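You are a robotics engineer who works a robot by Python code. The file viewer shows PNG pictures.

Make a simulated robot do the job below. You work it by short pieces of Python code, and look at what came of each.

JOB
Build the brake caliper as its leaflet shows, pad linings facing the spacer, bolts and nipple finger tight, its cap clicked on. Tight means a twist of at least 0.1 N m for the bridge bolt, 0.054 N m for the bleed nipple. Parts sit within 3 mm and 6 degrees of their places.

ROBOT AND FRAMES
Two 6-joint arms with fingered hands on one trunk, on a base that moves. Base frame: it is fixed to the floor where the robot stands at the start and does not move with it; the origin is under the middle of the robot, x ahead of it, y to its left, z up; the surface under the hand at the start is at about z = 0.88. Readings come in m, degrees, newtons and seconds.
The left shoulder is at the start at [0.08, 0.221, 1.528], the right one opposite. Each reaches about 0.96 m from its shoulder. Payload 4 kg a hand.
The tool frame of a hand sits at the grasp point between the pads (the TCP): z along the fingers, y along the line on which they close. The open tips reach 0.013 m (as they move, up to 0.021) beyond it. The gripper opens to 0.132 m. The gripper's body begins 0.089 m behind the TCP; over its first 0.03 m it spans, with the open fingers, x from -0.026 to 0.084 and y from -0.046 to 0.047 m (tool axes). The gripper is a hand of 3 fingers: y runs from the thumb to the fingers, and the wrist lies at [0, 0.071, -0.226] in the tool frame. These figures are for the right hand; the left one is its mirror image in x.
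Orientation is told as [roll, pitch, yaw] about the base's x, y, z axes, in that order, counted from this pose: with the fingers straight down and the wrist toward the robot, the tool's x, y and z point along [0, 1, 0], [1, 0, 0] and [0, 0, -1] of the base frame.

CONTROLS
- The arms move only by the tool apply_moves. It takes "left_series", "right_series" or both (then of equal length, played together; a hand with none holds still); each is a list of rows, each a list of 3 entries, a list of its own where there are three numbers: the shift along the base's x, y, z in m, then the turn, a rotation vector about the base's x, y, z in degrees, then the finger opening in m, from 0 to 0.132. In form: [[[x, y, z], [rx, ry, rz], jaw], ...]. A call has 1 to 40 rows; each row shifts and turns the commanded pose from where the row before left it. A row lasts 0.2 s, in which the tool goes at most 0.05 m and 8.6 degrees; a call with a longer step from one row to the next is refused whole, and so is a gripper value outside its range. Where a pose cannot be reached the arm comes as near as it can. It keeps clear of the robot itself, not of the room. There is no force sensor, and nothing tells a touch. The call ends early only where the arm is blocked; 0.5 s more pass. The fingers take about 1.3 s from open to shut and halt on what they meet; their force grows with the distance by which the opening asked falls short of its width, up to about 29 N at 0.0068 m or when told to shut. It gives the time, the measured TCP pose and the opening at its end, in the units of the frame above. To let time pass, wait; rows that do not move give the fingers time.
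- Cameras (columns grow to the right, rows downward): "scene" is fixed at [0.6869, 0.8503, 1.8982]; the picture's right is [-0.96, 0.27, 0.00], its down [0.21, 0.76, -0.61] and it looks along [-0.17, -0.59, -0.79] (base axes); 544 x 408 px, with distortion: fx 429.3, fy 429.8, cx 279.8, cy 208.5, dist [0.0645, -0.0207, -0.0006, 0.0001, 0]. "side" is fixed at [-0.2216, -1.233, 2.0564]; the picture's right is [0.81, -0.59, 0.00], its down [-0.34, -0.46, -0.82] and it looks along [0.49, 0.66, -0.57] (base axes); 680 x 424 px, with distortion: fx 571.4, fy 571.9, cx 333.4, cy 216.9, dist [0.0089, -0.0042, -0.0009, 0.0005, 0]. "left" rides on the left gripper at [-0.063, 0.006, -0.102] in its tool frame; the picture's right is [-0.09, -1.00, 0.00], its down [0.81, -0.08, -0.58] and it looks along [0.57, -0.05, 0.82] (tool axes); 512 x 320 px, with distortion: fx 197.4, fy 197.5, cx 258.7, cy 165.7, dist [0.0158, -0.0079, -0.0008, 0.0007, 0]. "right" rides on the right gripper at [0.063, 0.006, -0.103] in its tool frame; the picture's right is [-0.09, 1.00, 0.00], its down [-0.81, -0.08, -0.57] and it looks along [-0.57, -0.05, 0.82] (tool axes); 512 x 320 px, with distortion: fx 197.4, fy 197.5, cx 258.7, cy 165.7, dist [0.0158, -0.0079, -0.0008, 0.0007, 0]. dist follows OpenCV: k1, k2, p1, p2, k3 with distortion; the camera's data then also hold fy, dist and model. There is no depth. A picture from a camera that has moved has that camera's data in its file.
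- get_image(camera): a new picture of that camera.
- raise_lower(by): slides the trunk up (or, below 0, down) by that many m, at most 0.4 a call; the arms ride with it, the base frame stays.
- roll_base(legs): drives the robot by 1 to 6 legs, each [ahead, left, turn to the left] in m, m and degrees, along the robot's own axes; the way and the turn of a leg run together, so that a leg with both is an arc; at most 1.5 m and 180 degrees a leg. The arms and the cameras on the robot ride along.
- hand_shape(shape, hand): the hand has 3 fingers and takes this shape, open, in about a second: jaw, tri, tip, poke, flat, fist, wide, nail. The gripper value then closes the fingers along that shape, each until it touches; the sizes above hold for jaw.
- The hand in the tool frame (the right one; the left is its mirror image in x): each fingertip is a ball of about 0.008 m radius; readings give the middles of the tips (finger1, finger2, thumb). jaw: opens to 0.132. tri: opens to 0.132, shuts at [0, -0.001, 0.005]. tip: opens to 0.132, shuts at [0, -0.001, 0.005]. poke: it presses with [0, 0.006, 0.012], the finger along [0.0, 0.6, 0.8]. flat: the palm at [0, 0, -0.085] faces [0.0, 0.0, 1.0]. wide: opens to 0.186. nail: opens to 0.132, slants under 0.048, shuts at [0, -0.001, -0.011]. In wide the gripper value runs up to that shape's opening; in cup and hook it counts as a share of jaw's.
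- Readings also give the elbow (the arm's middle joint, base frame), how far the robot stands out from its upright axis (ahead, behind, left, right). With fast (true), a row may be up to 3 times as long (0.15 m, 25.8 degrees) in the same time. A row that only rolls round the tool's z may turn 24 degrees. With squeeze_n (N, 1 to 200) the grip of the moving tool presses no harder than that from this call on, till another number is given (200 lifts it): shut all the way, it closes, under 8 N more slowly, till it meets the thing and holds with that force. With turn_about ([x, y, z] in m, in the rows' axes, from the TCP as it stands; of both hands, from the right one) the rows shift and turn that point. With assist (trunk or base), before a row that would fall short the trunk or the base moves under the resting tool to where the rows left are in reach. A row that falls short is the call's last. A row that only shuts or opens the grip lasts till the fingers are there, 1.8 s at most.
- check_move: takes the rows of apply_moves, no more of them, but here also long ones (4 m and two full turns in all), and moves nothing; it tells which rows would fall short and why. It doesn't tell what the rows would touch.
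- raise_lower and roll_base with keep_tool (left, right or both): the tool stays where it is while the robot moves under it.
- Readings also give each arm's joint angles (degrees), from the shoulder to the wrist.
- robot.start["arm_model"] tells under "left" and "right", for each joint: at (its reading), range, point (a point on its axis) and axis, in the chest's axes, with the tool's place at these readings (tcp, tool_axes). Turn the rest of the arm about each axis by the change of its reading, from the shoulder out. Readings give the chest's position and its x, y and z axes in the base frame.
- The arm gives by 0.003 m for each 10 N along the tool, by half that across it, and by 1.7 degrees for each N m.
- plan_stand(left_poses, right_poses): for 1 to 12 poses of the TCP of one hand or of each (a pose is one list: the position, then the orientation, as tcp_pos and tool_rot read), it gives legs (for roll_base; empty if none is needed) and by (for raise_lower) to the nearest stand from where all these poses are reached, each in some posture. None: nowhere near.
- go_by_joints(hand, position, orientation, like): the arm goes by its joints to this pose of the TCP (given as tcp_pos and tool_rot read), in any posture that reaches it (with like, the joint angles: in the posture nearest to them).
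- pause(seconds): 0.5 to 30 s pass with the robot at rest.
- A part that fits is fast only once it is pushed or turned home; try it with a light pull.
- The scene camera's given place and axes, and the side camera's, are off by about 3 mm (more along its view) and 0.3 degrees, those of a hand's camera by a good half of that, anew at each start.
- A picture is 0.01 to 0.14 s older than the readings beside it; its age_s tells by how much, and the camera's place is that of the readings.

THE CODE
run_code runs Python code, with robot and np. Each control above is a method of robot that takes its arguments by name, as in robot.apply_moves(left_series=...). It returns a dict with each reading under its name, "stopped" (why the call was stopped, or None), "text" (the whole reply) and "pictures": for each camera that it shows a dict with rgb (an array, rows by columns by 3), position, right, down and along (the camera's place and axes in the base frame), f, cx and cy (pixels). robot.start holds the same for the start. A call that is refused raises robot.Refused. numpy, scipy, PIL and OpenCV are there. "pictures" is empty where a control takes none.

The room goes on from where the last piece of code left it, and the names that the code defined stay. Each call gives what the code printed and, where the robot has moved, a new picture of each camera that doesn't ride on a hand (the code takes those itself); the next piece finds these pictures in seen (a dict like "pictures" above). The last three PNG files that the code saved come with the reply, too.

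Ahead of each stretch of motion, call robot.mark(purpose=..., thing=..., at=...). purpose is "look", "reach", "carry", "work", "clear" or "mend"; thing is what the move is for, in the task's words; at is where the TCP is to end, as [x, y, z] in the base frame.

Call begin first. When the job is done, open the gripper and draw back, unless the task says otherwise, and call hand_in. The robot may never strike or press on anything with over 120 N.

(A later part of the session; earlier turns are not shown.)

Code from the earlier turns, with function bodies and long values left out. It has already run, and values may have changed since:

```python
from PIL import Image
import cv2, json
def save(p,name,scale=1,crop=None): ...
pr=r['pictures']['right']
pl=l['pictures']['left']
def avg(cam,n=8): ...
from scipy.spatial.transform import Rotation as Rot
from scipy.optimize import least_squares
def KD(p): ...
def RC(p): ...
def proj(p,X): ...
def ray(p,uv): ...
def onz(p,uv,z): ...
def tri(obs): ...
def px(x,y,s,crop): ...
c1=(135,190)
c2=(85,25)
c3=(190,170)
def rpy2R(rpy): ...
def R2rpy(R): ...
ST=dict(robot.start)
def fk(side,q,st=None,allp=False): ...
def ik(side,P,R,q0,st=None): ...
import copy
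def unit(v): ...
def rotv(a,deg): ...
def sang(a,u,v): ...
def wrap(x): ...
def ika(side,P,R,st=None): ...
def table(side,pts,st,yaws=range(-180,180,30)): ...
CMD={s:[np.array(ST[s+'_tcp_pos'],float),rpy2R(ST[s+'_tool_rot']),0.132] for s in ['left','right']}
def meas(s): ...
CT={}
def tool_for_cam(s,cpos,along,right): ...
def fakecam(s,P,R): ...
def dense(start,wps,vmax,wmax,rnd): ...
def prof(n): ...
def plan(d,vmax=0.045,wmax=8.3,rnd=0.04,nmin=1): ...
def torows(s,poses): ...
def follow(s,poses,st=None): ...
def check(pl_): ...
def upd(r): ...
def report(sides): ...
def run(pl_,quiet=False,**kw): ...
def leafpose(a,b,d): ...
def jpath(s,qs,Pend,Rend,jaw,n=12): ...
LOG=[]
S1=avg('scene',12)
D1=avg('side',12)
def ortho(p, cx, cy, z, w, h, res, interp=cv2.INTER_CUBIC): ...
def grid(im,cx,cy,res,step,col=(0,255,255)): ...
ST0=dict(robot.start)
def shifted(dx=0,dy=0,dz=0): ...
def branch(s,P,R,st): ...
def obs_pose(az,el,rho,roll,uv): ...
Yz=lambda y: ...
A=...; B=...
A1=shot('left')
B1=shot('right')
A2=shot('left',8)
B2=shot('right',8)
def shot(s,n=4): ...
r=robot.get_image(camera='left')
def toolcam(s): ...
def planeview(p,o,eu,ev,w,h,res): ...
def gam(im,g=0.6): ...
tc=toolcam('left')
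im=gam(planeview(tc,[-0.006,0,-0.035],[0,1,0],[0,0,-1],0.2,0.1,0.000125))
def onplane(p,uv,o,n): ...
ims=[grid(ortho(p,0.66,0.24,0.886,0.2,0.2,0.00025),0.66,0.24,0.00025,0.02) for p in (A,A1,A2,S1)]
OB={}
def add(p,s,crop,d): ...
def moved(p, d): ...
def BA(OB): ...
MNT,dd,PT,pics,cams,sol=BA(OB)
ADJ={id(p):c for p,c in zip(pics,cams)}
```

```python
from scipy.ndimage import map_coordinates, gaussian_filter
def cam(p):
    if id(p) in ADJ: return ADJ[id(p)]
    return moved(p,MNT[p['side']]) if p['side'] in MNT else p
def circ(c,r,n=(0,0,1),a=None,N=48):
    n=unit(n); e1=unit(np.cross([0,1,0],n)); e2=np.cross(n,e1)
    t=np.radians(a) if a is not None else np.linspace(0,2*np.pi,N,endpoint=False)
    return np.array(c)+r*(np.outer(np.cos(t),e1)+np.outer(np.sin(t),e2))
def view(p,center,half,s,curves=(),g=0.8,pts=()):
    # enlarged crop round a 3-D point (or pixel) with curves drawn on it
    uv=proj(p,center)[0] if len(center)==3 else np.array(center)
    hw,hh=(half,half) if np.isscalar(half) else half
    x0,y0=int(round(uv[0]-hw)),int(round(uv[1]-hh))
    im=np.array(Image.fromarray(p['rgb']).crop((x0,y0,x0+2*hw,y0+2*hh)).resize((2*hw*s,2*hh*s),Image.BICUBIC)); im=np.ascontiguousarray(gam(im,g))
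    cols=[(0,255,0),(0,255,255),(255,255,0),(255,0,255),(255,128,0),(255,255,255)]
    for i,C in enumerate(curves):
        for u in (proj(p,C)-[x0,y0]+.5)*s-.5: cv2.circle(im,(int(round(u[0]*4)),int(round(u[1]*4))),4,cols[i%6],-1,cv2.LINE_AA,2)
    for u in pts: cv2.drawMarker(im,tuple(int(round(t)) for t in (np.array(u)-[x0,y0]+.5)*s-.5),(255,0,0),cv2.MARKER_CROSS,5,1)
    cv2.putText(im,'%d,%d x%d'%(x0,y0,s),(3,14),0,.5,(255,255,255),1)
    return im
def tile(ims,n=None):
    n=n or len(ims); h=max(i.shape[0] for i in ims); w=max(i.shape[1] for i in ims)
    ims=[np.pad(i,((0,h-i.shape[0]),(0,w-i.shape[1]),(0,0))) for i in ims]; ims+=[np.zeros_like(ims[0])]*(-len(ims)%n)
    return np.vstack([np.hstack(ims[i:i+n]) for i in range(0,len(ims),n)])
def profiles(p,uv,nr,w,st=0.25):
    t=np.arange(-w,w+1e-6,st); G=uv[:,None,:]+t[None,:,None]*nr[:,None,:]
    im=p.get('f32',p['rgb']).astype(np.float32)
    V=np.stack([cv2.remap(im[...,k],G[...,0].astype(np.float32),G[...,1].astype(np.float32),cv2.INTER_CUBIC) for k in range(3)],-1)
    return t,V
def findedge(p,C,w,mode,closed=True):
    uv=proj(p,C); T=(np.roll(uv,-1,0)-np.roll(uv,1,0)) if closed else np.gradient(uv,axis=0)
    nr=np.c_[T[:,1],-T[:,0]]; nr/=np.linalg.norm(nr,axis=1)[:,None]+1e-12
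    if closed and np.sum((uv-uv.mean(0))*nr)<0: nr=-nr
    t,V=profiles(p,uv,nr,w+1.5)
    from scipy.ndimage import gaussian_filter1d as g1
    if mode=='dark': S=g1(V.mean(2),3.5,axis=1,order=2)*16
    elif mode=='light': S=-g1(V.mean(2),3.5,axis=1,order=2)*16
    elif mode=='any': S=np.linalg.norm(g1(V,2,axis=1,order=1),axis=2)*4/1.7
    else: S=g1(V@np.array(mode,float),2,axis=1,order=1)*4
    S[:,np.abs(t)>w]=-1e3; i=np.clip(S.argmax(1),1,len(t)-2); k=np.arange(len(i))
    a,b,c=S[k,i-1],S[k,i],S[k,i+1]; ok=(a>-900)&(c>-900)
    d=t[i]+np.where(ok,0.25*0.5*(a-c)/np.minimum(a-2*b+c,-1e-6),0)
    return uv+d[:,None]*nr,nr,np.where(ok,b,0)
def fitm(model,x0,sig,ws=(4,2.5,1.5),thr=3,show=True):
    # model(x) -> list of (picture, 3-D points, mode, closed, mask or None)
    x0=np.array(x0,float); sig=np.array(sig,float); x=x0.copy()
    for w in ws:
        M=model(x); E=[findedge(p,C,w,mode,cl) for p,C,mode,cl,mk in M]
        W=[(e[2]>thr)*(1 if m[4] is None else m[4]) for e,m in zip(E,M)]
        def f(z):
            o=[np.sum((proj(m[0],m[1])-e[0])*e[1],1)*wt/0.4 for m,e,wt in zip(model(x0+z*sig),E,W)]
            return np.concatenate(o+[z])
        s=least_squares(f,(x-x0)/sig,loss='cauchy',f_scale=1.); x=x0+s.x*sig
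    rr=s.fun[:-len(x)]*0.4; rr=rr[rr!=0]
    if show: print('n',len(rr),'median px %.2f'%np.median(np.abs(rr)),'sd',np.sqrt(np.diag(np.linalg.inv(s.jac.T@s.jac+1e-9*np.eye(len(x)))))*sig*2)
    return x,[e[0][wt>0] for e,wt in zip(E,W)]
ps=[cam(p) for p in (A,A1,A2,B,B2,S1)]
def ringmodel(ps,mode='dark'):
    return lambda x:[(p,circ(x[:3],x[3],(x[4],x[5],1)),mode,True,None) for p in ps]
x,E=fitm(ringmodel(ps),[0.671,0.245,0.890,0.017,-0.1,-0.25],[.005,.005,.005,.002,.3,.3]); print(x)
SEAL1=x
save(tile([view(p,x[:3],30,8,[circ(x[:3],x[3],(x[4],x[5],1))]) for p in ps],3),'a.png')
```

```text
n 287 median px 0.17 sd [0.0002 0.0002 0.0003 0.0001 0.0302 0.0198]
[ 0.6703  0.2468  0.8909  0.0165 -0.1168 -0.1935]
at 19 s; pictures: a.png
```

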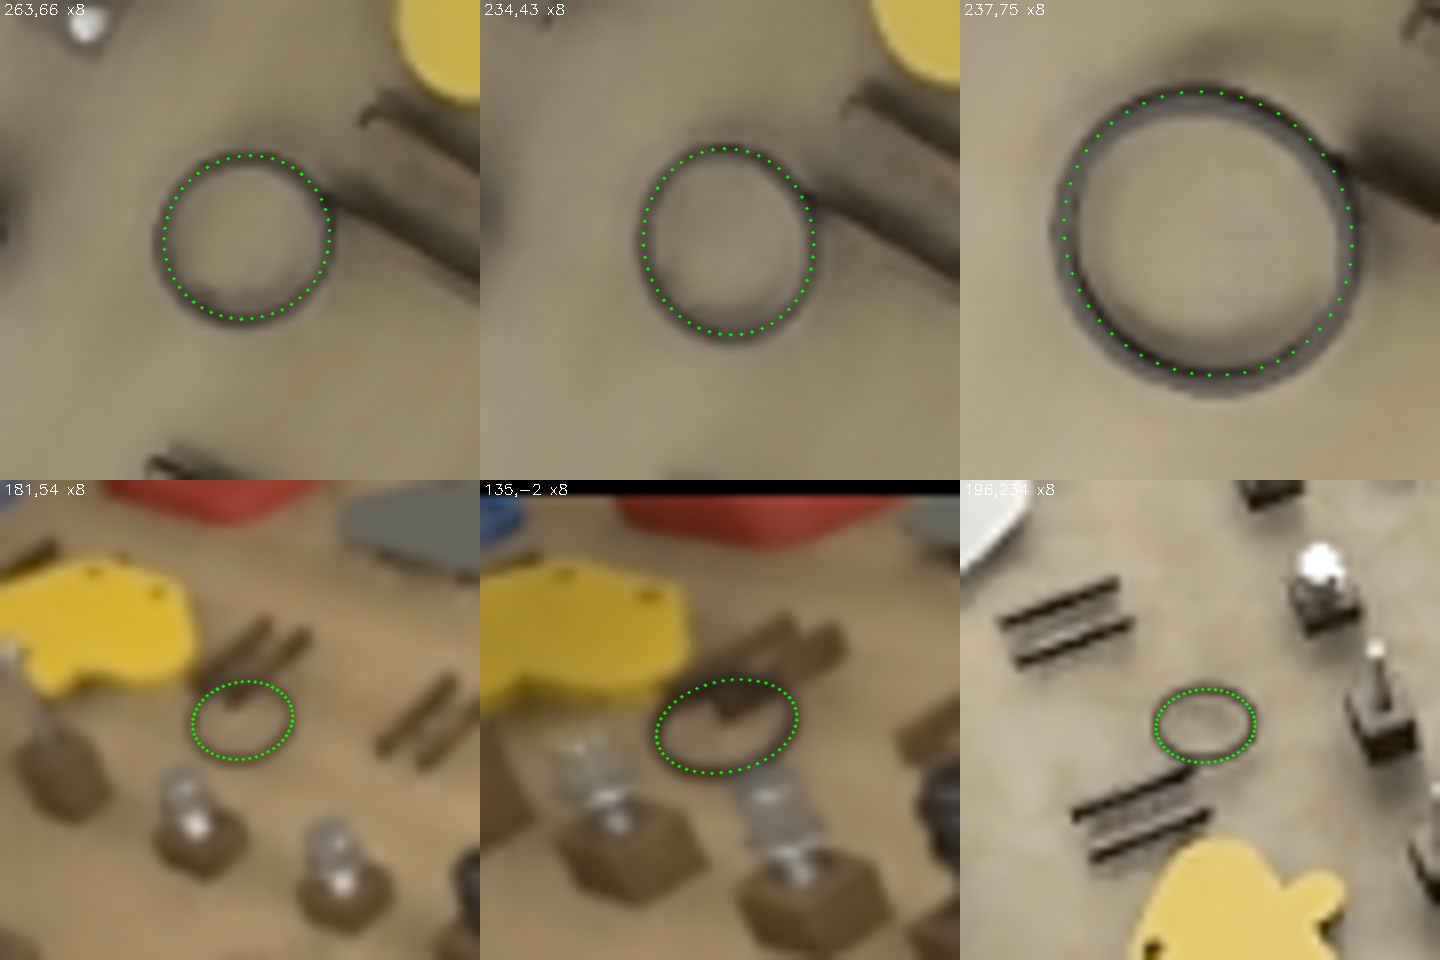

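```python
tc=moved(toolcam('left'),MNT['left']); tc['rgb']=A2['rgb']; tc['f32']=A2['f32']
def ballsil(p,c,r,N=40):
    d=np.array(c)-p['position']; L=np.linalg.norm(d); n=d/L
    return circ(np.array(c)-n*r*r/L,r*np.sqrt(1-r*r/L/L),n,N=N)
save(view(tc,(260,160),(80,45),10,[ballsil(tc,t,0.008) for t in A2['tips']],g=0.55),'a.png')
def Bw(b,e1,e2,z):
    c,s=np.cos(b[3]),np.sin(b[3]); return np.array([b[0]+c*e1-s*e2,b[1]+s*e1+c*e2,b[2]+z])
def bodycirc(b,g):
    o=[]
    for sg in (1,-1):
        o+=[(Bw(b,0,sg*g[0],0),g[1],'cb'),(Bw(b,g[2],sg*g[3],g[4]),g[5],'post'),(Bw(b,g[2],sg*g[3],g[4]),g[6],'posth'),(Bw(b,g[7],sg*g[8],0),g[9],'pinh'),
            (Bw(b,g[10],sg*g[11],g[12]),g[13],'ear'),(Bw(b,g[10],sg*g[11],g[12]),g[14],'earh'),(Bw(b,0,sg*g[0],g[19]),g[20],'bore')]
    o+=[(Bw(b,g[15],0,g[16]),g[17],'nb'),(Bw(b,g[15],0,g[16]),g[18],'nbh')]
    return o
b0=np.array([0.589,-0.0629,0.9277,np.radians(8.6)])
g0=np.array([0.0205,0.018,0.0388,0.038,0.0335,0.0085,0.0032,0.0287,0.014,0.0025,-0.002,0.062,-0.003,0.0105,0.0065,-0.0437,-0.0064,0.0075,0.0035,-0.003,0.0155])
ims=[view(cam(p),Bw(b0,0,0,0.005),h,s,[circ(c,r,N=24) for c,r,_ in bodycirc(b0,g0)]) for p,h,s in [(B2,(75,70),6),(pr,(75,70),6)]]
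save(tile(ims),'b.png')
```

```text
Traceback (most recent call last):
  File "code25", line 2, in <module>
    tc=moved(toolcam('left'),MNT['left']); tc['rgb']=A2['rgb']; tc['f32']=A2['f32']
                                                                          ~~^^^^^^^
KeyError: 'f32'
at 19 s; pictures: none, as the robot has not moved
```

```python
tc=moved(toolcam('left'),MNT['left']); tc['rgb']=shot('left',16)['rgb']
def ballsil(p,c,r,N=40):
    d=np.array(c)-p['position']; L=np.linalg.norm(d); n=d/L
    return circ(np.array(c)-n*r*r/L,r*np.sqrt(1-r*r/L/L),n,N=N)
save(view(tc,(260,160),(80,45),10,[ballsil(tc,t,0.008) for t in A2['tips']],g=0.55),'a.png')
def Bw(b,e1,e2,z):
    c,s=np.cos(b[3]),np.sin(b[3]); return np.array([b[0]+c*e1-s*e2,b[1]+s*e1+c*e2,b[2]+z])
def bodycirc(b,g):
    o=[]
    for sg in (1,-1):
        o+=[(Bw(b,0,sg*g[0],0),g[1],'cb'),(Bw(b,g[2],sg*g[3],g[4]),g[5],'post'),(Bw(b,g[2],sg*g[3],g[4]),g[6],'posth'),(Bw(b,g[7],sg*g[8],0),g[9],'pinh'),
            (Bw(b,g[10],sg*g[11],g[12]),g[13],'ear'),(Bw(b,g[10],sg*g[11],g[12]),g[14],'earh'),(Bw(b,0,sg*g[0],g[19]),g[20],'bore')]
    o+=[(Bw(b,g[15],0,g[16]),g[17],'nb'),(Bw(b,g[15],0,g[16]),g[18],'nbh')]
    return o
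b0=np.array([0.589,-0.0629,0.9277,np.radians(8.6)])
g0=np.array([0.0205,0.018,0.0388,0.038,0.0335,0.0085,0.0032,0.0287,0.014,0.0025,-0.002,0.062,-0.003,0.0105,0.0065,-0.0437,-0.0064,0.0075,0.0035,-0.003,0.0155])
ims=[view(cam(p),Bw(b0,0,0,0.005),h,s,[circ(c,r,N=24) for c,r,_ in bodycirc(b0,g0)]) for p,h,s in [(B2,(75,70),6),(pr,(75,70),6)]]
save(tile(ims),'b.png')
```

```text
at 19 s; pictures: a.png, b.png
```

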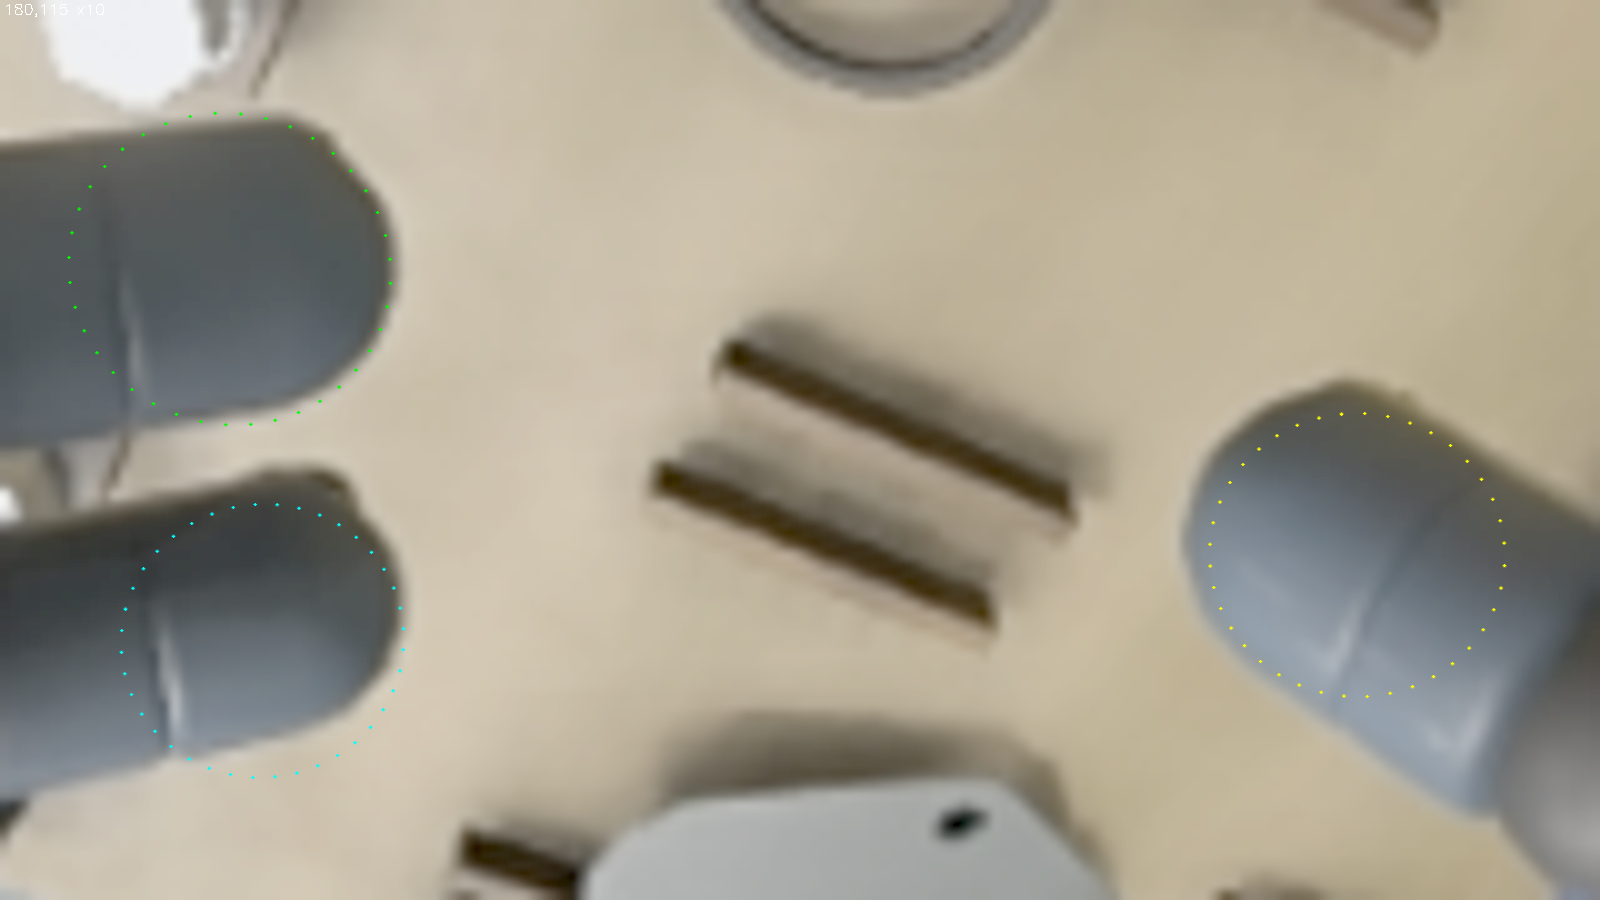

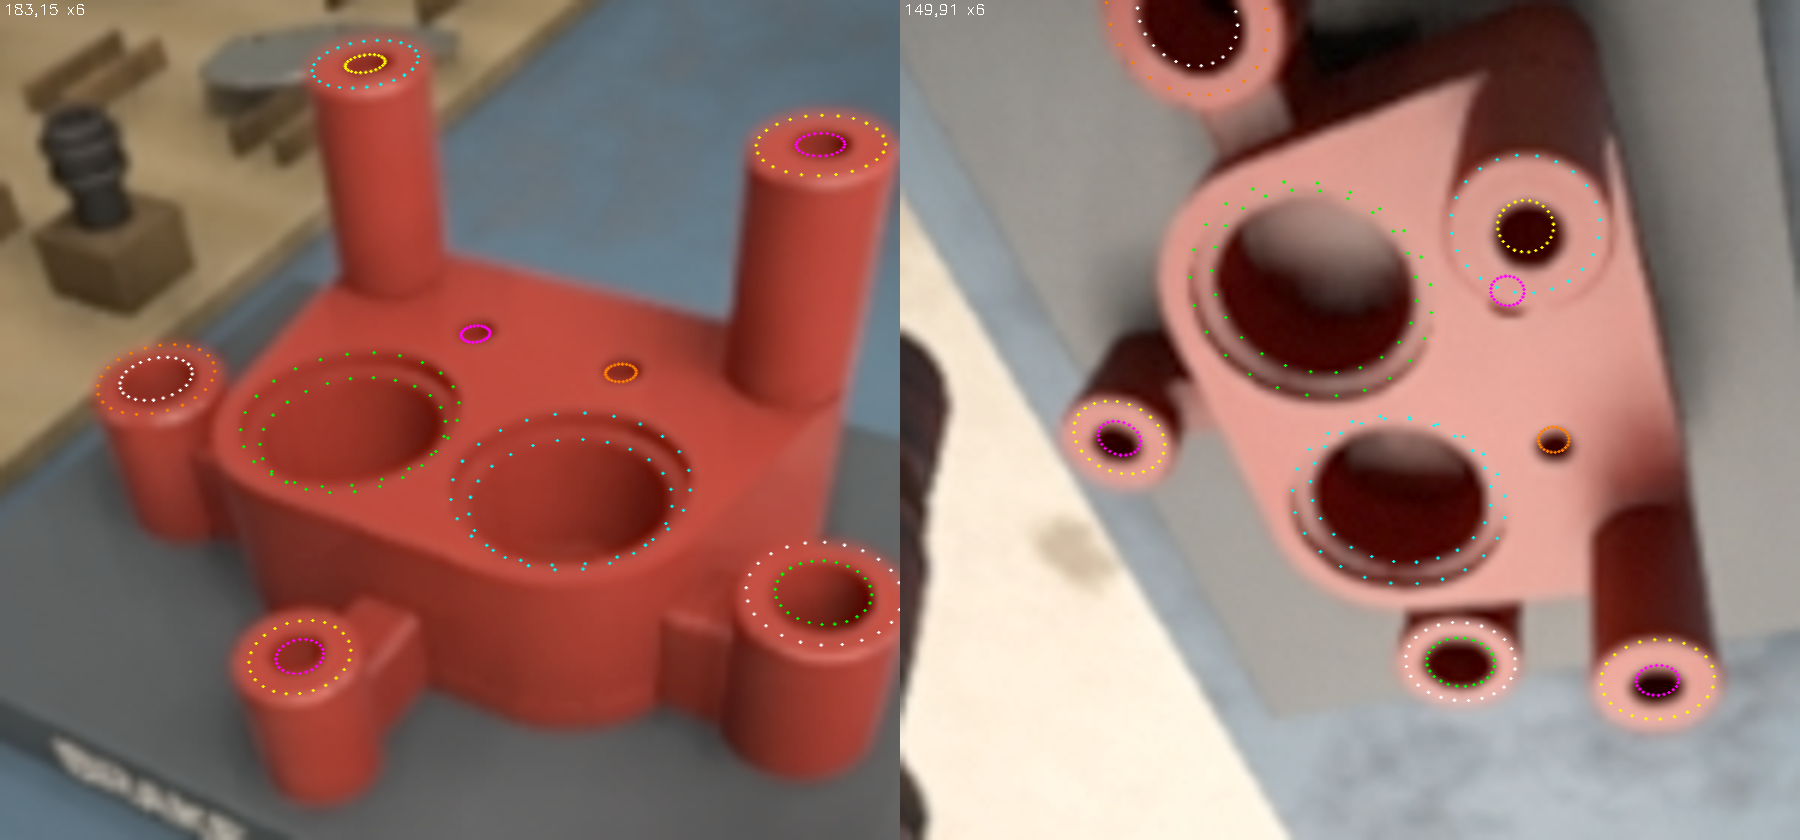

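```python
def tubesil(p,c,n,r,h,inner=False,N=48):
    n=unit(n); C=circ(c,r,n,N=N); rad=(C-c)/r; near=np.sum(rad*(p['position']-C),1)>0
    sg=np.where(near,-1,1)*(-1 if inner else 1)
    return C+np.outer(sg*h/2,n)
G=np.ones(3)/3
def ringmodel(ps,col=G,masks=None):
    def m(x):
        o=[]
        for i,p in enumerate(ps):
            mk=None if masks is None else masks[i]
            o.append((p,tubesil(p,x[:3],(x[3],x[4],1),x[5],x[7]),col,True,mk)); o.append((p,tubesil(p,x[:3],(x[3],x[4],1),x[6],x[7],True),-np.array(col),True,mk))
        return o
    return m
ps=[cam(p) for p in (A,A1,A2,B2,S1)]
x,E=fitm(ringmodel(ps),[0.6703,0.2468,0.8909,-0.12,-0.22,0.0178,0.015,0.003],[.003,.003,.003,.2,.2,.001,.001,.001],ws=(2,1.5,1)); print(x,np.degrees(np.arctan(np.hypot(x[3],x[4]))),np.degrees(np.arctan2(-x[4],-x[3])))
SEAL1=x
E1=np.array([np.cos(b0[3]),np.sin(b0[3]),0]); E2=np.array([-E1[1],E1[0],0]); EZ=np.array([0,0,1.])
def seg(a,b,N=12): return np.array(a)+np.outer(np.linspace(0,1,N),np.array(b)-np.array(a))
def rect(c,h1,h2,z,N=8):
    c=np.array([c[0],c[1],z]); K=[c+E1*a*h1+E2*b*h2 for a,b in [(1,1),(1,-1),(-1,-1),(-1,1),(1,1)]]
    return np.vstack([seg(K[i],K[i+1],N) for i in range(4)])
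cur=[rect(PT['pin1'],.0095,.0095,.902),rect(PT['pin1'],.0095,.0095,.8845),rect(PT['bolt2'],.0095,.0095,.894),rect(PT['bolt2'],.0095,.0095,.8845),rect((0.6975,0.2635),.0215,.0015,.894),rect((0.6975,0.2635),.0215,.0015,.8845)]
save(tile([view(cam(A2),(0.655,0.245,0.89),(85,60),6,cur),view(cam(B2),(0.655,0.245,0.89),(42,30),12,cur)],1),'a.png')
```

```text
Traceback (most recent call last):
  File "code27", line 16, in <module>
    x,E=fitm(ringmodel(ps),[0.6703,0.2468,0.8909,-0.12,-0.22,0.0178,0.015,0.003],[.003,.003,.003,.2,.2,.001,.001,.001],ws=(2,1.5,1)); print(x,np.degrees(np.arctan(np.hypot(x[3],x[4]))),np.degrees(np.arctan2(-x[4],-x[3])))
        ~~~~^^^^^^^^^^^^^^^^^^^^^^^^^^^^^^^^^^^^^^^^^^^^^^^^^^^^^^^^^^^^^^^^^^^^^^^^^^^^^^^^^^^^^^^^^^^^^^^^^^^^^^^^^^^^^^^^^^^^^^^^
  File "code24", line 49, in fitm
    M=model(x); E=[findedge(p,C,w,mode,cl) for p,C,mode,cl,mk in M]
                   ~~~~~~~~^^^^^^^^^^^^^^^
  File "code24", line 37, in findedge
    if mode=='dark': S=g1(V.mean(2),3.5,axis=1,order=2)*16
       ^^^^^^^^^^^^
ValueError: The truth value of an array with more than one element is ambiguous. Use a.any() or a.all()
at 19 s; pictures: none, as the robot has not moved
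```

```python
from scipy.ndimage import gaussian_filter1d as g1
def findedge(p,C,w,mode,closed=True):
    uv=proj(p,C); T=(np.roll(uv,-1,0)-np.roll(uv,1,0)) if closed else np.gradient(uv,axis=0)
    nr=np.c_[T[:,1],-T[:,0]]; nr/=np.linalg.norm(nr,axis=1)[:,None]+1e-12
    if closed and np.sum((uv-uv.mean(0))*nr)<0: nr=-nr
    t,V=profiles(p,uv,nr,w+1.5)
    if not isinstance(mode,str): S=g1(V@np.array(mode,float),2,axis=1,order=1)*4
    elif mode=='dark': S=g1(V.mean(2),3.5,axis=1,order=2)*16
    elif mode=='light': S=-g1(V.mean(2),3.5,axis=1,order=2)*16
    else: S=np.linalg.norm(g1(V,2,axis=1,order=1),axis=2)*4/1.7
    S[:,np.abs(t)>w]=-1e3; i=np.clip(S.argmax(1),1,len(t)-2); k=np.arange(len(i))
    a,b,c=S[k,i-1],S[k,i],S[k,i+1]; ok=(a>-900)&(c>-900)
    H,W=p['rgb'].shape[:2]; ok&=(uv[:,0]>2)&(uv[:,0]<W-3)&(uv[:,1]>2)&(uv[:,1]<H-3)
    d=t[i]+np.where(ok,0.25*0.5*(a-c)/np.minimum(a-2*b+c,-1e-6),0)
    return uv+d[:,None]*nr,nr,np.where(ok,b,0)
x,E=fitm(ringmodel(ps),[0.6703,0.2468,0.8909,-0.12,-0.22,0.0178,0.015,0.003],[.003,.003,.003,.2,.2,.001,.001,.001],ws=(2,1.5,1)); print(x,np.degrees(np.arctan(np.hypot(x[3],x[4]))),np.degrees(np.arctan2(-x[4],-x[3])))
SEAL1=x
E1=np.array([np.cos(b0[3]),np.sin(b0[3]),0]); E2=np.array([-E1[1],E1[0],0]); EZ=np.array([0,0,1.])
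def seg(a,b,N=12): return np.array(a)+np.outer(np.linspace(0,1,N),np.array(b)-np.array(a))
def rect(c,h1,h2,z,N=8):
    c=np.array([c[0],c[1],z]); K=[c+E1*a*h1+E2*b*h2 for a,b in [(1,1),(1,-1),(-1,-1),(-1,1),(1,1)]]
    return np.vstack([seg(K[i],K[i+1],N) for i in range(4)])
cur=[rect(PT['pin1'],.0095,.0095,.902),rect(PT['pin1'],.0095,.0095,.8845),rect(PT['bolt2'],.0095,.0095,.894),rect(PT['bolt2'],.0095,.0095,.8845),rect((0.6975,0.2635),.0215,.0015,.894),rect((0.6975,0.2635),.0215,.0015,.8845)]
save(tile([view(cam(A2),(0.655,0.245,0.89),(100,60),6,cur),view(cam(B2),(0.655,0.245,0.89),(50,25),12,cur)],1),'a.png')
```

```text
n 450 median px 0.17 sd [0.0001 0.0001 0.0003 0.0234 0.0177 0.0001 0.0001 0.0006]
[ 0.6704  0.2463  0.8914 -0.1516 -0.2044  0.0179  0.0151  0.0024] 14.277755617707403 53.439427457483376
at 19 s; pictures: a.png
```

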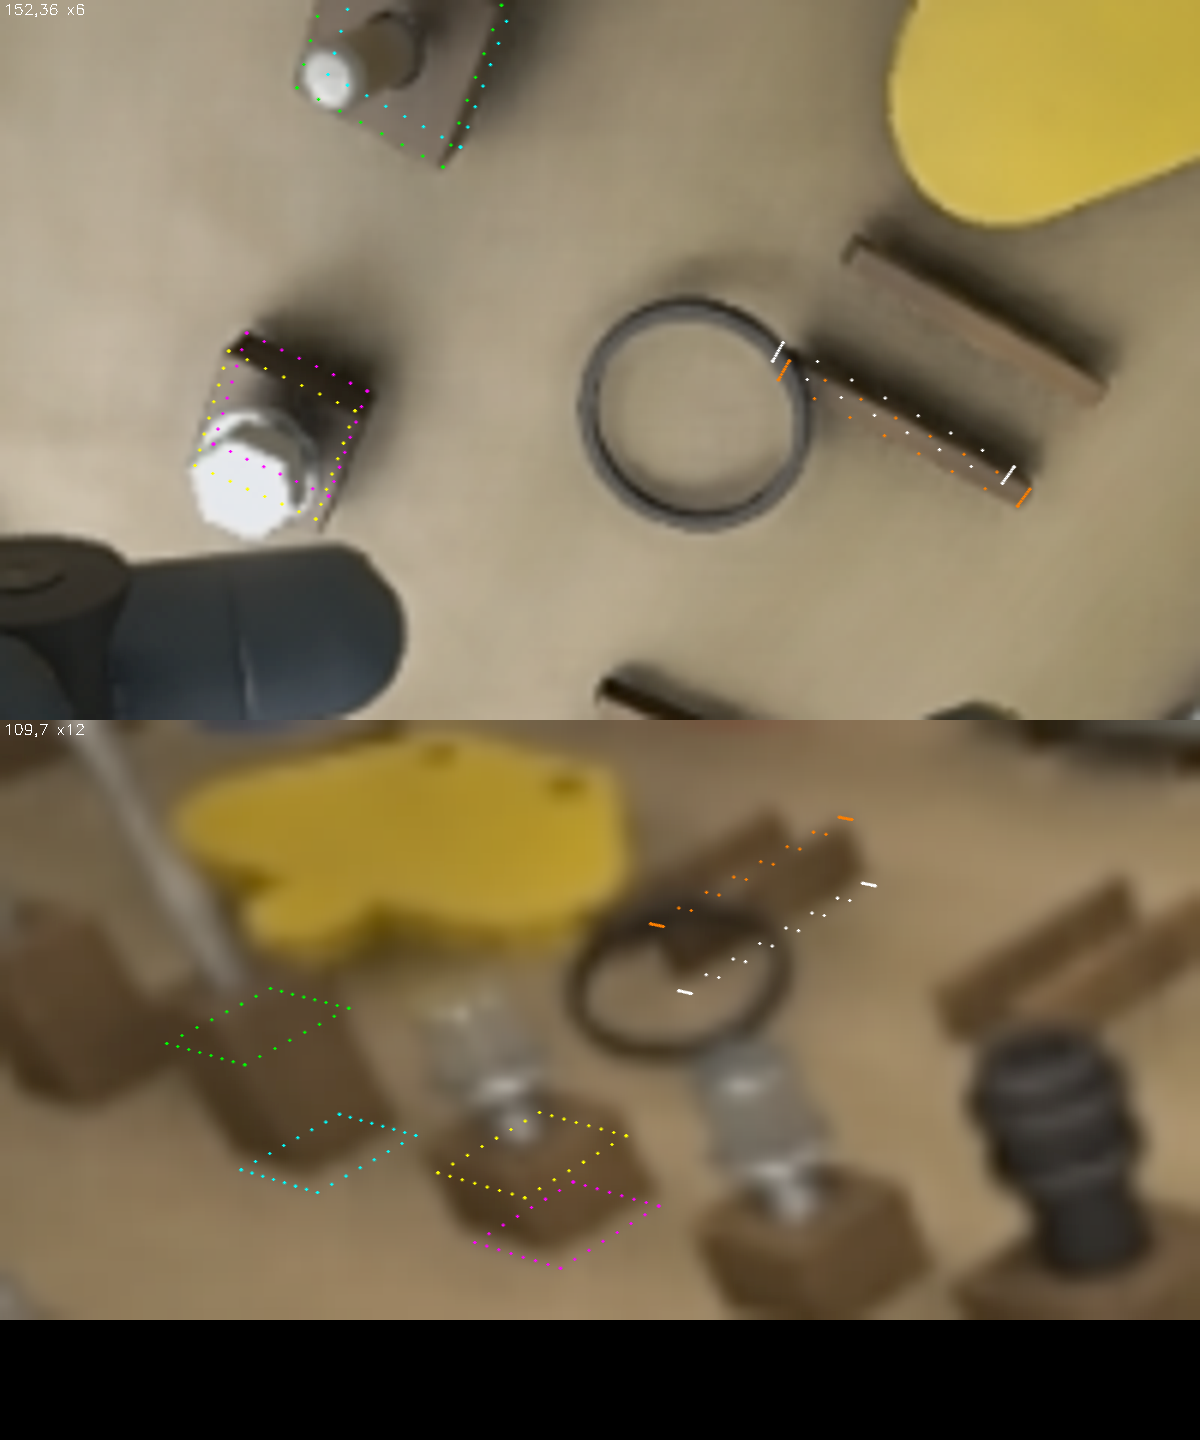

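```python
# nominal camera in the tool frame: mean of all readings so far
def meanCT(s,extra):
    L=[(p['tcp'],p) for p in LOG if p['side']==s][:5]+extra
    t=np.mean([R.T@(p['position']-P) for (P,R),p in L],0); M=Rot.from_matrix([R.T@RC(p).T for (P,R),p in L]).mean().as_matrix(); return t,M
for s,p in [('left',pl),('right',pr)]:
    t,M=meanCT(s,[((np.array(ST0[s+'_tcp_pos']),rpy2R(ST0[s+'_tool_rot'])),p)]); print(s,t,M.T)
    CT[s]=(np.array([-0.063,0.006,-0.102]) if s=='left' else np.array([0.063,0.006,-0.1026]),M)
tcN=toolcam('left'); tcN['rgb']=tc['rgb']; tcJ=toolcam('left'); tcJ['rgb']=pl['rgb']
TN=np.array([[-0.012,0.0306,-0.0107],[0.012,0.0306,-0.0107],[0,-0.0313,-0.0112]]); TJ=np.array([[-0.012,0.074,0.005],[0.012,0.074,0.005],[0,-0.075,0.004]])
def arc(p,c,r,a0,a1,N=14):
    d=np.array(c)-p['position']; L=np.linalg.norm(d); n=d/L; e1=unit(p['right']-n*(n@p['right'])); e2=np.cross(n,e1); t=np.radians(np.linspace(a0,a1,N))
    return np.array(c)-n*r*r/L+r*np.sqrt(1-r*r/L/L)*(np.outer(np.cos(t),e1)+np.outer(np.sin(t),e2))
def tipm(x):
    a=moved(tcN,np.r_[x[:3],0,0,0]); b=moved(tcJ,np.r_[x[:3],0,0,0])
    return [(a,arc(a,TN[0],x[3],-30,70),'any',False,None),(a,arc(a,TN[1],x[3],-20,65),'any',False,None),(a,arc(a,TN[2],x[4],130,235),'any',False,None),
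            (b,arc(b,TJ[0],x[3],-120,20),'any',False,None),(b,arc(b,TJ[1],x[3],-80,20),'any',False,None),(b,arc(b,TJ[2],x[4],180,310),'any',False,None)]
x,E=fitm(tipm,[0,0,0,0.008,0.0088],[.002,.002,.002,.0004,.0005],ws=(3,2,1.5),thr=2); print(x)
M=tipm(x)
save(tile([view(M[0][0],(260,160),(130,45),6,[m[1] for m in M[:3]],g=.55),view(M[3][0],(260,150),(130,55),6,[m[1] for m in M[3:]],g=.5)],1),'a.png')
```

```text
left [-0.0627  0.0052 -0.1022] [[-0.0934 -0.9956  0.0005]
 [ 0.8143 -0.0767 -0.5754]
 [ 0.5729 -0.0533  0.8179]]
right [ 0.0628  0.0056 -0.1014] [[-0.0927  0.9957  0.0005]
 [-0.8144 -0.0755 -0.5754]
 [-0.5729 -0.0537  0.8179]]
n 83 median px 0.28 sd [0.0002 0.0002 0.0004 0.0002 0.0002]
[-0.0004  0.0005 -0.0015  0.0078  0.009 ]
at 19 s; pictures: a.png
```

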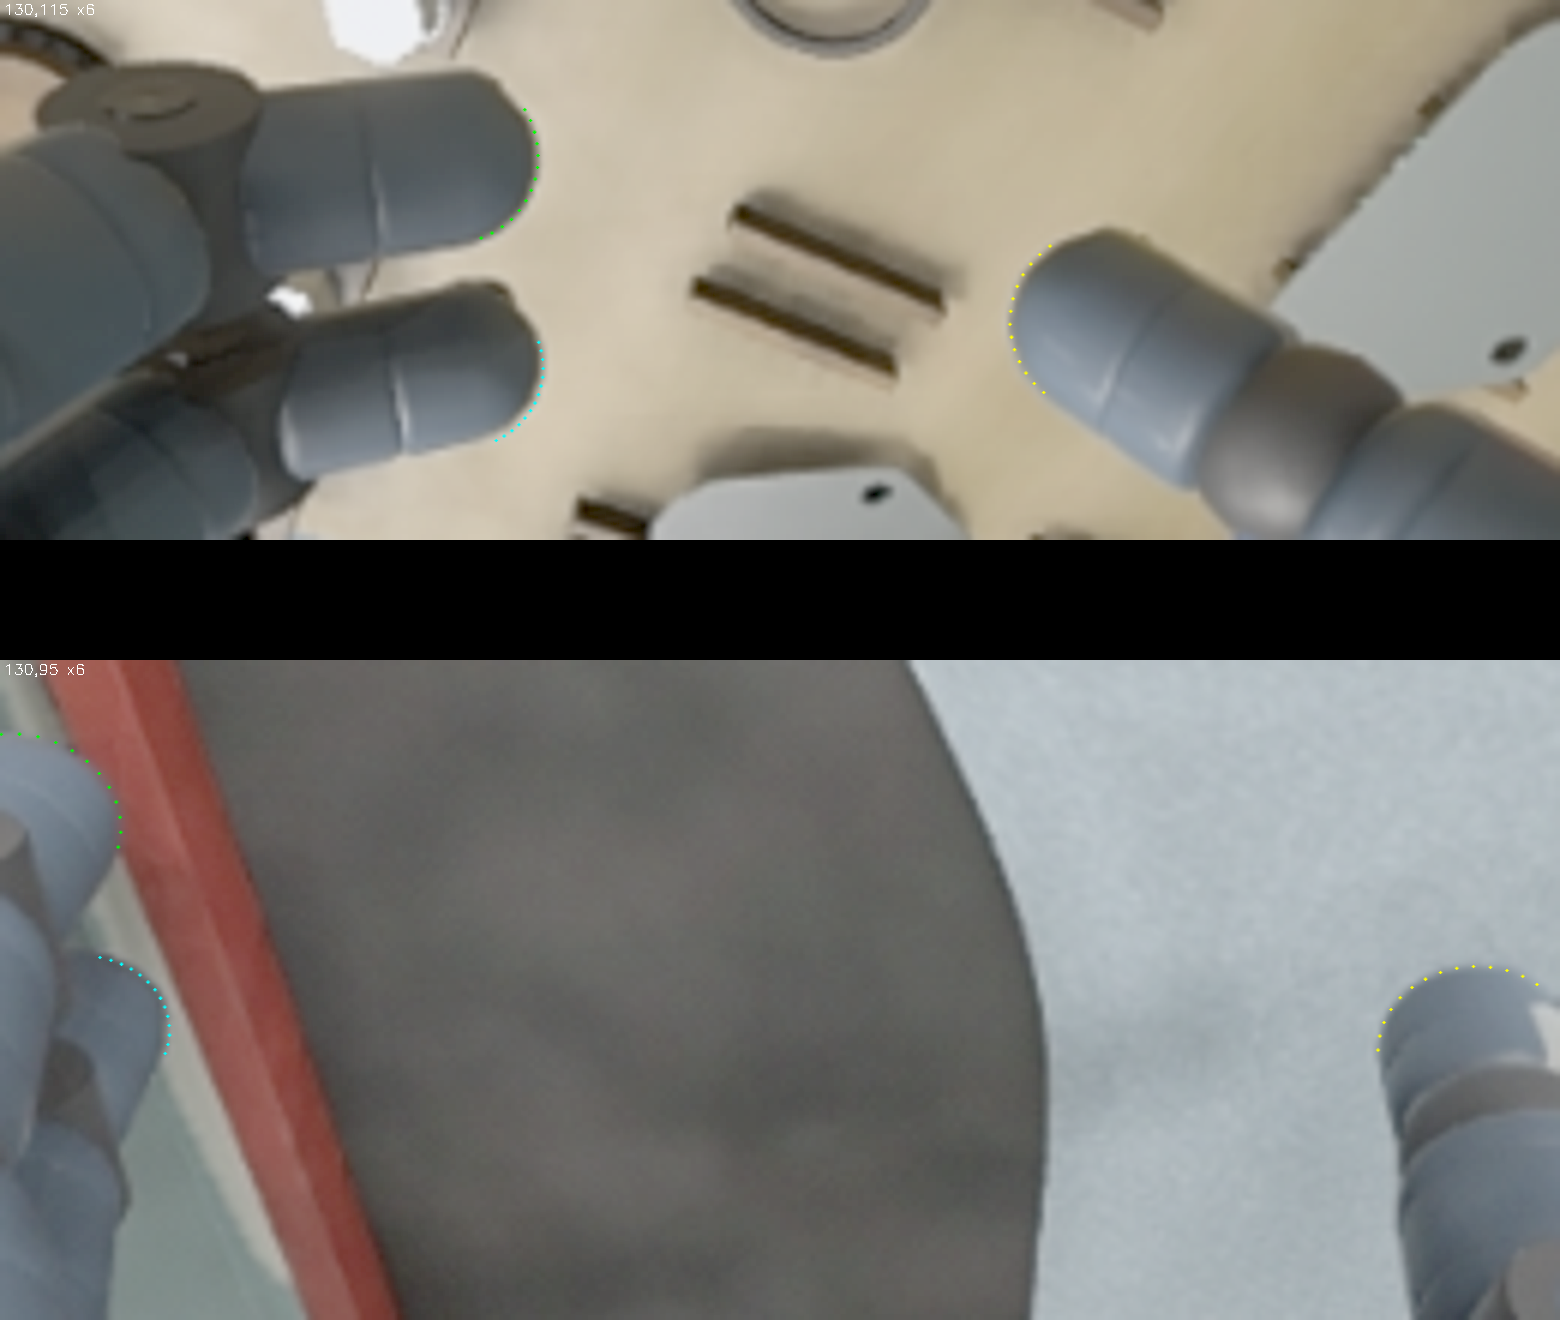

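```python
TCL=moved(toolcam('left'),np.r_[x[:3],0,0,0]); TC={'left':(TCL['position'],RC(TCL).T)}
CT['left']=(np.array([-0.0628,0.0056,-0.1022]),CT['left'][1])
MFIX=np.r_[CT['left'][1].T@(TC['left'][0]-CT['left'][0]),0,0,0]; print(MFIX)
def BA(OB,fix=MFIX):
    pics=[]; 
    for v in OB.values():
        for p,uv in v:
            if not any(p is q for q in pics): pics.append(p)
    ks=list(OB); X0=np.array([tri(OB[k])[0] for k in ks]); n=len(pics)
    per=[[(j,uv) for j,k in enumerate(ks) for p,uv in OB[k] if p is q] for q in pics]
    def un(x):
        w=x[3:6]*1e-3; ct=CT['left'][1].T@(-CT['left'][0])   # turn the left camera about the TCP so that the tips stay put
        return {'left':np.r_[fix[:3]+x[:3]*1e-3-np.cross(w,ct),w],'right':x[6:12]*1e-3},x[12:12+6*n].reshape(n,6)*1e-3,X0+x[12+6*n:].reshape(-1,3)*1e-3
    def cams(x):
        m,d,X=un(x); return [moved(p,d[i]+m.get(p['side'],0)) for i,p in enumerate(pics)]
    def f(x):
        m,d,X=un(x); o=[]
        for c,pe in zip(cams(x),per): o.append(((proj(c,X[[j for j,_ in pe]])-np.array([u for _,u in pe]))/0.35).ravel())
        o.append(x[:6]/np.r_[[.1]*3,[3]*3]); o.append(x[6:12]/np.r_[[1.5]*3,[3]*3])
        for i,p in enumerate(pics): o.append(d[i]/(np.r_[[.0007]*3,[.0017]*3] if p['side'] in m else np.r_[[.004]*3,[.005]*3]))
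        return np.concatenate(o)
    s=least_squares(f,np.zeros(12+6*n+3*len(ks)),loss='soft_l1',f_scale=2.)
    m,d,X=un(s.x); return m,d,dict(zip(ks,X)),pics,cams(s.x),s
old=dict(PT)
MNT,dd,PT,pics,cams,sol=BA(OB); ADJ={id(p):c for p,c in zip(pics,cams)}
dW=np.mean([PT[k]-old[k] for k in ['pin1','bolt2','sp1','s2a']],0); print('shift',dW,np.mean([PT[k]-old[k] for k in ['post1','post2','ph1','ph2']],0))
for s in MNT: print(s,MNT[s][:3]*1e3,np.degrees(MNT[s][3:]))
TCL=moved(toolcam('left'),MNT['left']); TC['left']=(TCL['position'],RC(TCL).T)
def tool(c):
    R=RC(c).T@TC['left'][1].T; return c['position']-R@TC['left'][0],R
ZM=0.8863+dW[2]
ps=[cam(p) for p in (A,A1,A2,B2,S1)]
x,E=fitm(ringmodel(ps),SEAL1+np.r_[dW,0,0,0,0,0],[.003,.003,.003,.2,.2,.001,.001,.001],ws=(2,1.5,1)); print(x); SEAL1=x
def Rzy(n,az):
    z=-unit(n); y=np.array([np.cos(np.radians(az)),np.sin(np.radians(az)),0]); y=unit(y-np.array([0,0,1.])*(y@z)/z[2]); return np.c_[np.cross(y,z),y,z]
n=unit([-0.14,-0.20,1]); Rg=Rzy(n,257)
Pg=SEAL1[:3]-n*0.0013+Rg@np.array([0,-0.004,0.0015+0.0004])
print(Pg,R2rpy(Rg),tool(cam(A2))[0],CMD['left'][0])
pp=plan({'left':[(Pg+n*0.05,Rg,0.038),(Pg+n*0.014,Rg,0.036)]},rnd=0.015); check(pp)
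```

```text
[-0.0008  0.0002 -0.0015  0.      0.      0.    ]
shift [-0.0007 -0.0005  0.0011] [-0.0007 -0.0001  0.0008]
left [-0.8318 -0.0053 -1.4691] [-0.0959  0.034   0.0533]
right [-0.4751  1.0401  0.5575] [-0.2204  0.0552  0.1573]
n 451 median px 0.17 sd [0.0001 0.0001 0.0003 0.0237 0.0179 0.0001 0.0001 0.0006]
[ 0.6697  0.2459  0.8924 -0.1524 -0.2048  0.0179  0.0151  0.0024]
[0.671  0.2503 0.8902] [   5.0953   12.7549 -103.    ] [0.6669 0.2375 0.967 ] [0.6669 0.2367 0.9666]
left 9 rows, margin 18.4 [ -10.   19.    0.   90.  -52.  -95. -103.]
every row is in reach
left fingertips at the last pose, as now bent (base frame): [[0.649, 0.219, 0.906], [0.673, 0.213, 0.908], [0.674, 0.275, 0.922]]
at 19 s; pictures: scene, side
```

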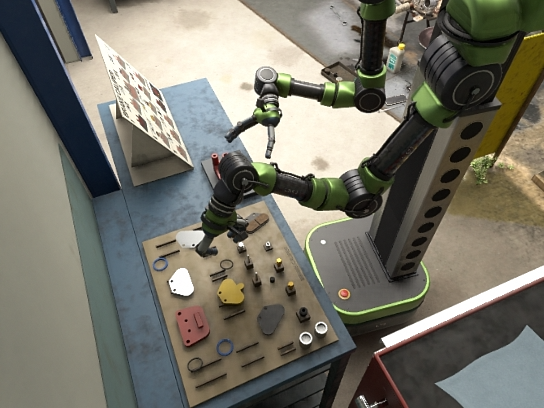

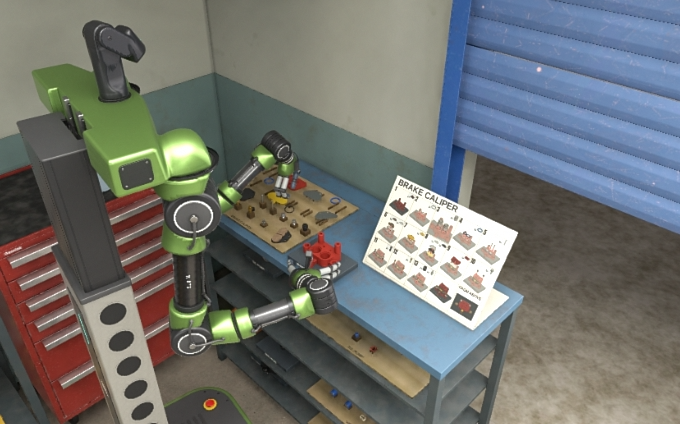

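```python
def go(wps,side='left',vmax=0.045,wmax=8.3,rnd=0.03,nmin=1,quiet=False,minm=1.5,**kw):
    pp=plan({side:wps},vmax=vmax,wmax=wmax,rnd=rnd,nmin=nmin); w,Q=follow(side,pp[side])
    if w<minm: raise RuntimeError('joint margin %.1f %s'%(w,[q.round() for q in Q[::3]]))
    return run(pp,quiet=quiet,**kw)
def mark(purpose,thing,at): robot.mark(purpose=purpose,thing=thing,at=[float(round(v,4)) for v in at])
mark('reach','piston seal',Pg)
go([(Pg+n*0.05,Rg,0.038),(Pg+n*0.014,Rg,0.036)],rnd=0.015)
a=shot('left'); b=shot('right'); ca=cam(a)
x,E=fitm(ringmodel([ca]),SEAL1,[.003,.003,.0007,.02,.02,.0001,.0001,.0001],ws=(4,2,1.2)); print(x)
P,R=tool(ca); print('tool',P,'ring in tool',R.T@(x[:3]-P),R.T@unit([x[3],x[4],1]),a['tips'])
save(view(ca,(258,150),(130,80),6,[m[1] for m in ringmodel([ca])(x)],g=.7),'a.png'); save(view(b,(165,40),(70,40),8),'b.png')
```

```text
left pos [0.6694 0.2478 0.9027] rot [5.0, 12.8, -103.1] err mm [ 0.3  0.2 -1.1] deg [ 0.1  0.1 -0.1] open 0.0367 q [-9.9, 18.0, 0.0, 90.7, -52.4, -94.9, -103.4] t 21.3
n 10 median px 0.33 sd [0.001  0.0006 0.0013 0.0384 0.0389 0.0002 0.0002 0.0002]
[ 0.6714  0.2465  0.8925 -0.1516 -0.2063  0.0179  0.0151  0.0024]
tool [0.6695 0.2474 0.9028] ring in tool [0.0011 0.0027 0.0101] [-0.0101  0.0098 -0.9999] [[-0.0124, 0.0268, -0.0103], [0.012, 0.026, -0.0102], [-0.001, -0.0275, -0.0119]]
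at 21 s; pictures: scene, side, a.png, b.png
```

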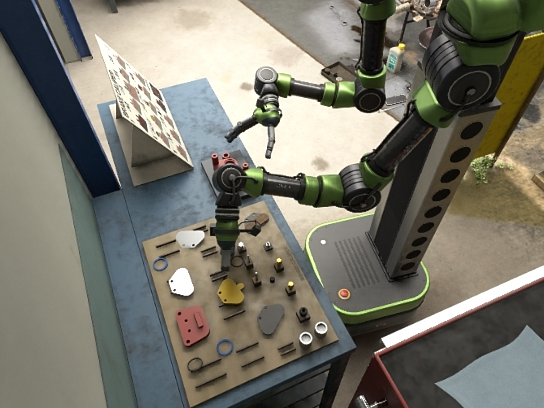

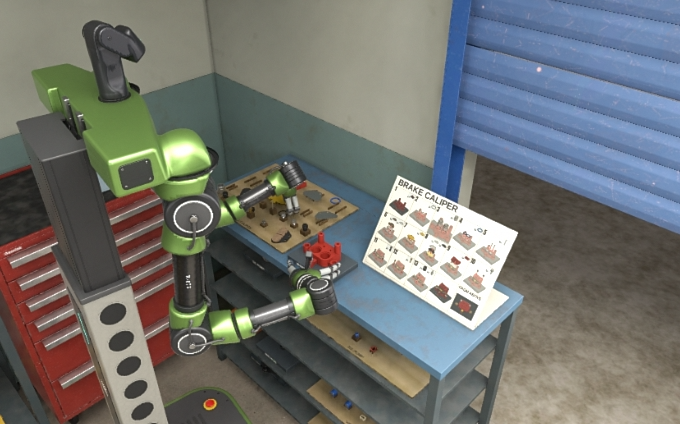

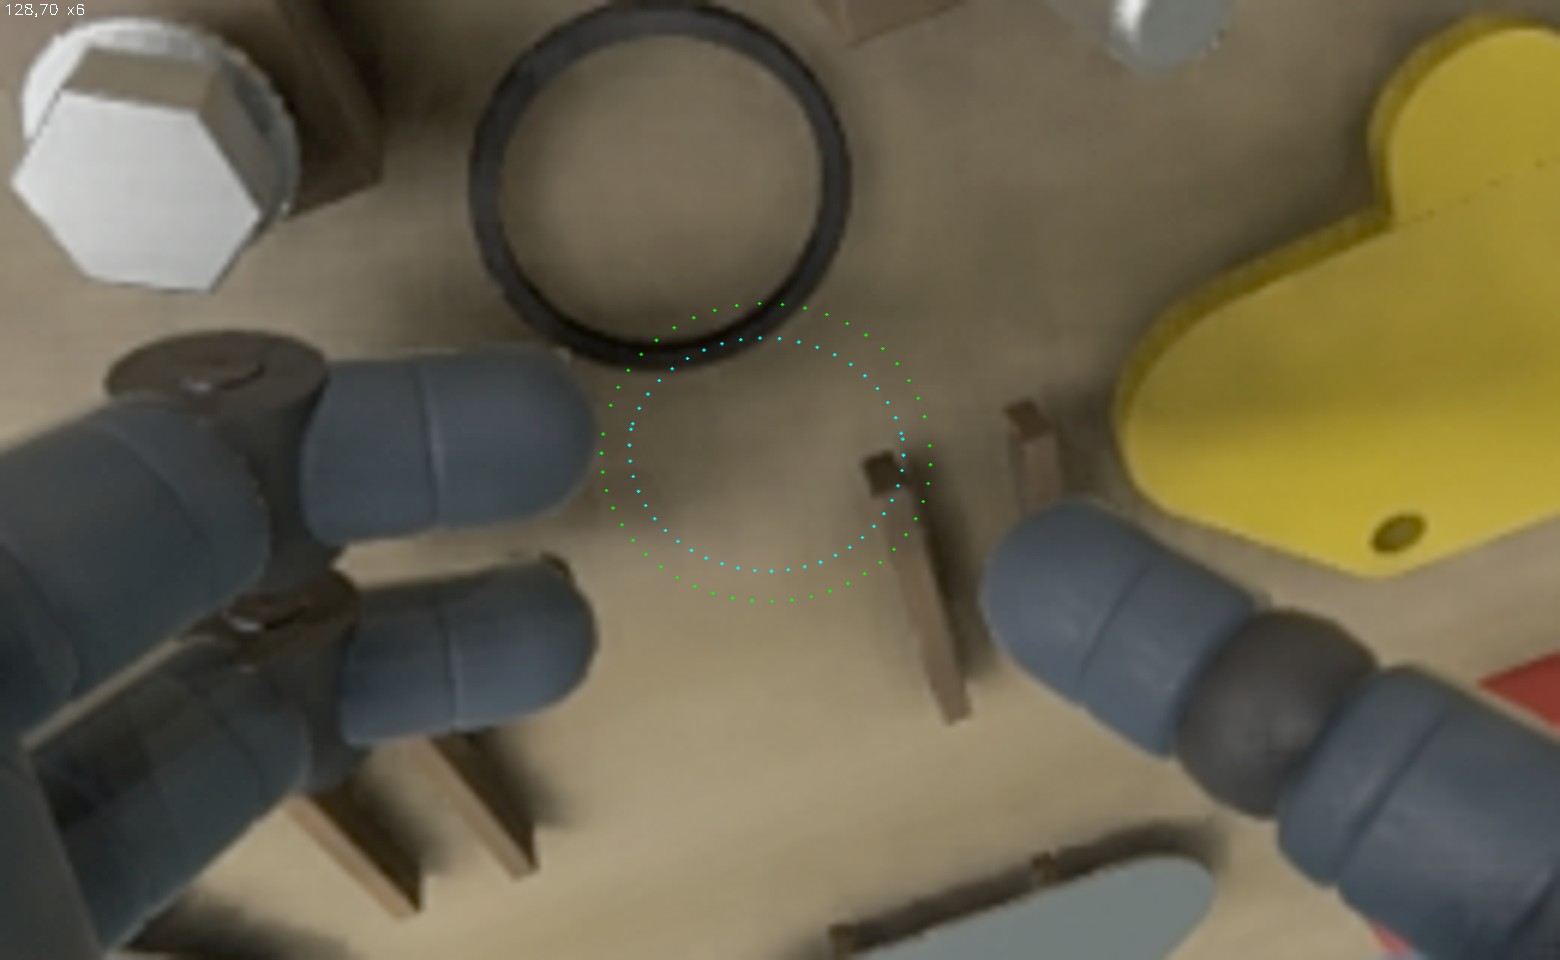

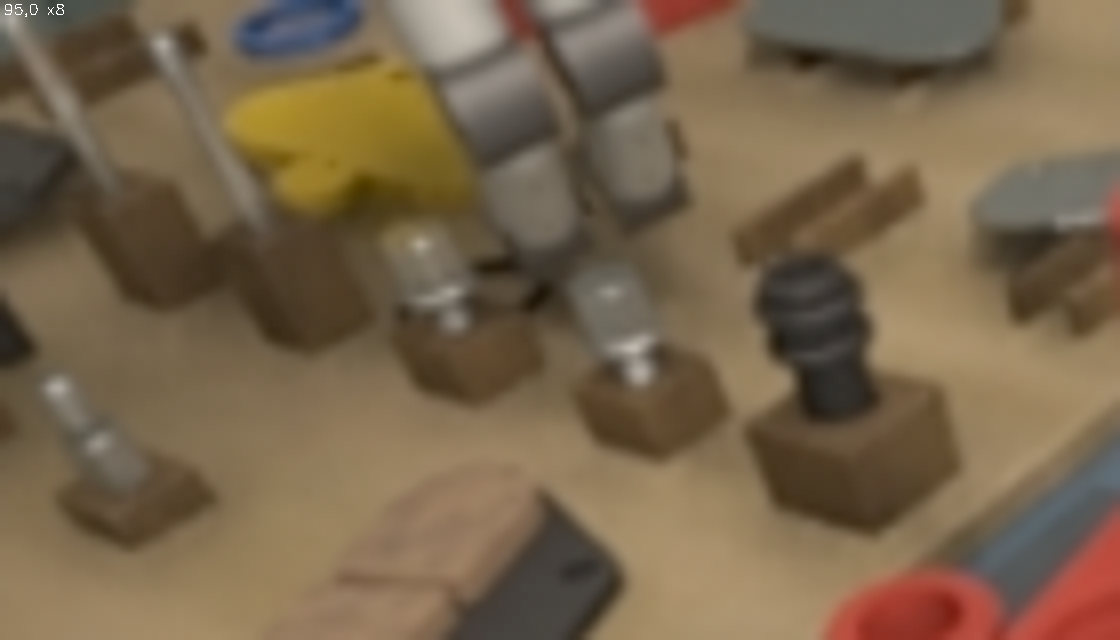

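```python
c0=onz(ca,px(660,185,6,(128,70)),ZM+0.0012)[0]
x,E=fitm(ringmodel([ca]),np.r_[c0,0,0,0.0179,0.0151,0.0024],[.003,.003,.002,.1,.1,.0001,.0001,.0001],ws=(4,2,1.2)); print(x,ZM)
S2=avg('scene',6); S2['side']='scene'
d=np.abs(S2['rgb'].astype(int)-S1['rgb']).sum(2)
save(np.hstack([np.array(Image.fromarray(im).crop((135,190,355,408)).resize((770,763),Image.BICUBIC)) for im in (S2['rgb'],np.dstack([np.clip(d*2,0,255).astype(np.uint8)]*3))]),'b.png')
im=grid(ortho(ca,0.65,0.24,ZM+0.001,0.2,0.16,0.000125),0.65,0.24,0.000125,0.01); save(gam(im,.7),'a.png')
print(PT['pin1'],PT['bolt2'])
```

```text
n 96 median px 0.10 sd [0.0006 0.0001 0.0014 0.019  0.0186 0.0002 0.0002 0.0004]
[ 0.6415  0.2417  0.889   0.0209 -0.0024  0.0179  0.0153  0.0023] 0.8873600967513919
[0.6116 0.2636 0.9411] [0.6195 0.2076 0.9108]
at 21 s; pictures: b.png, a.png
```

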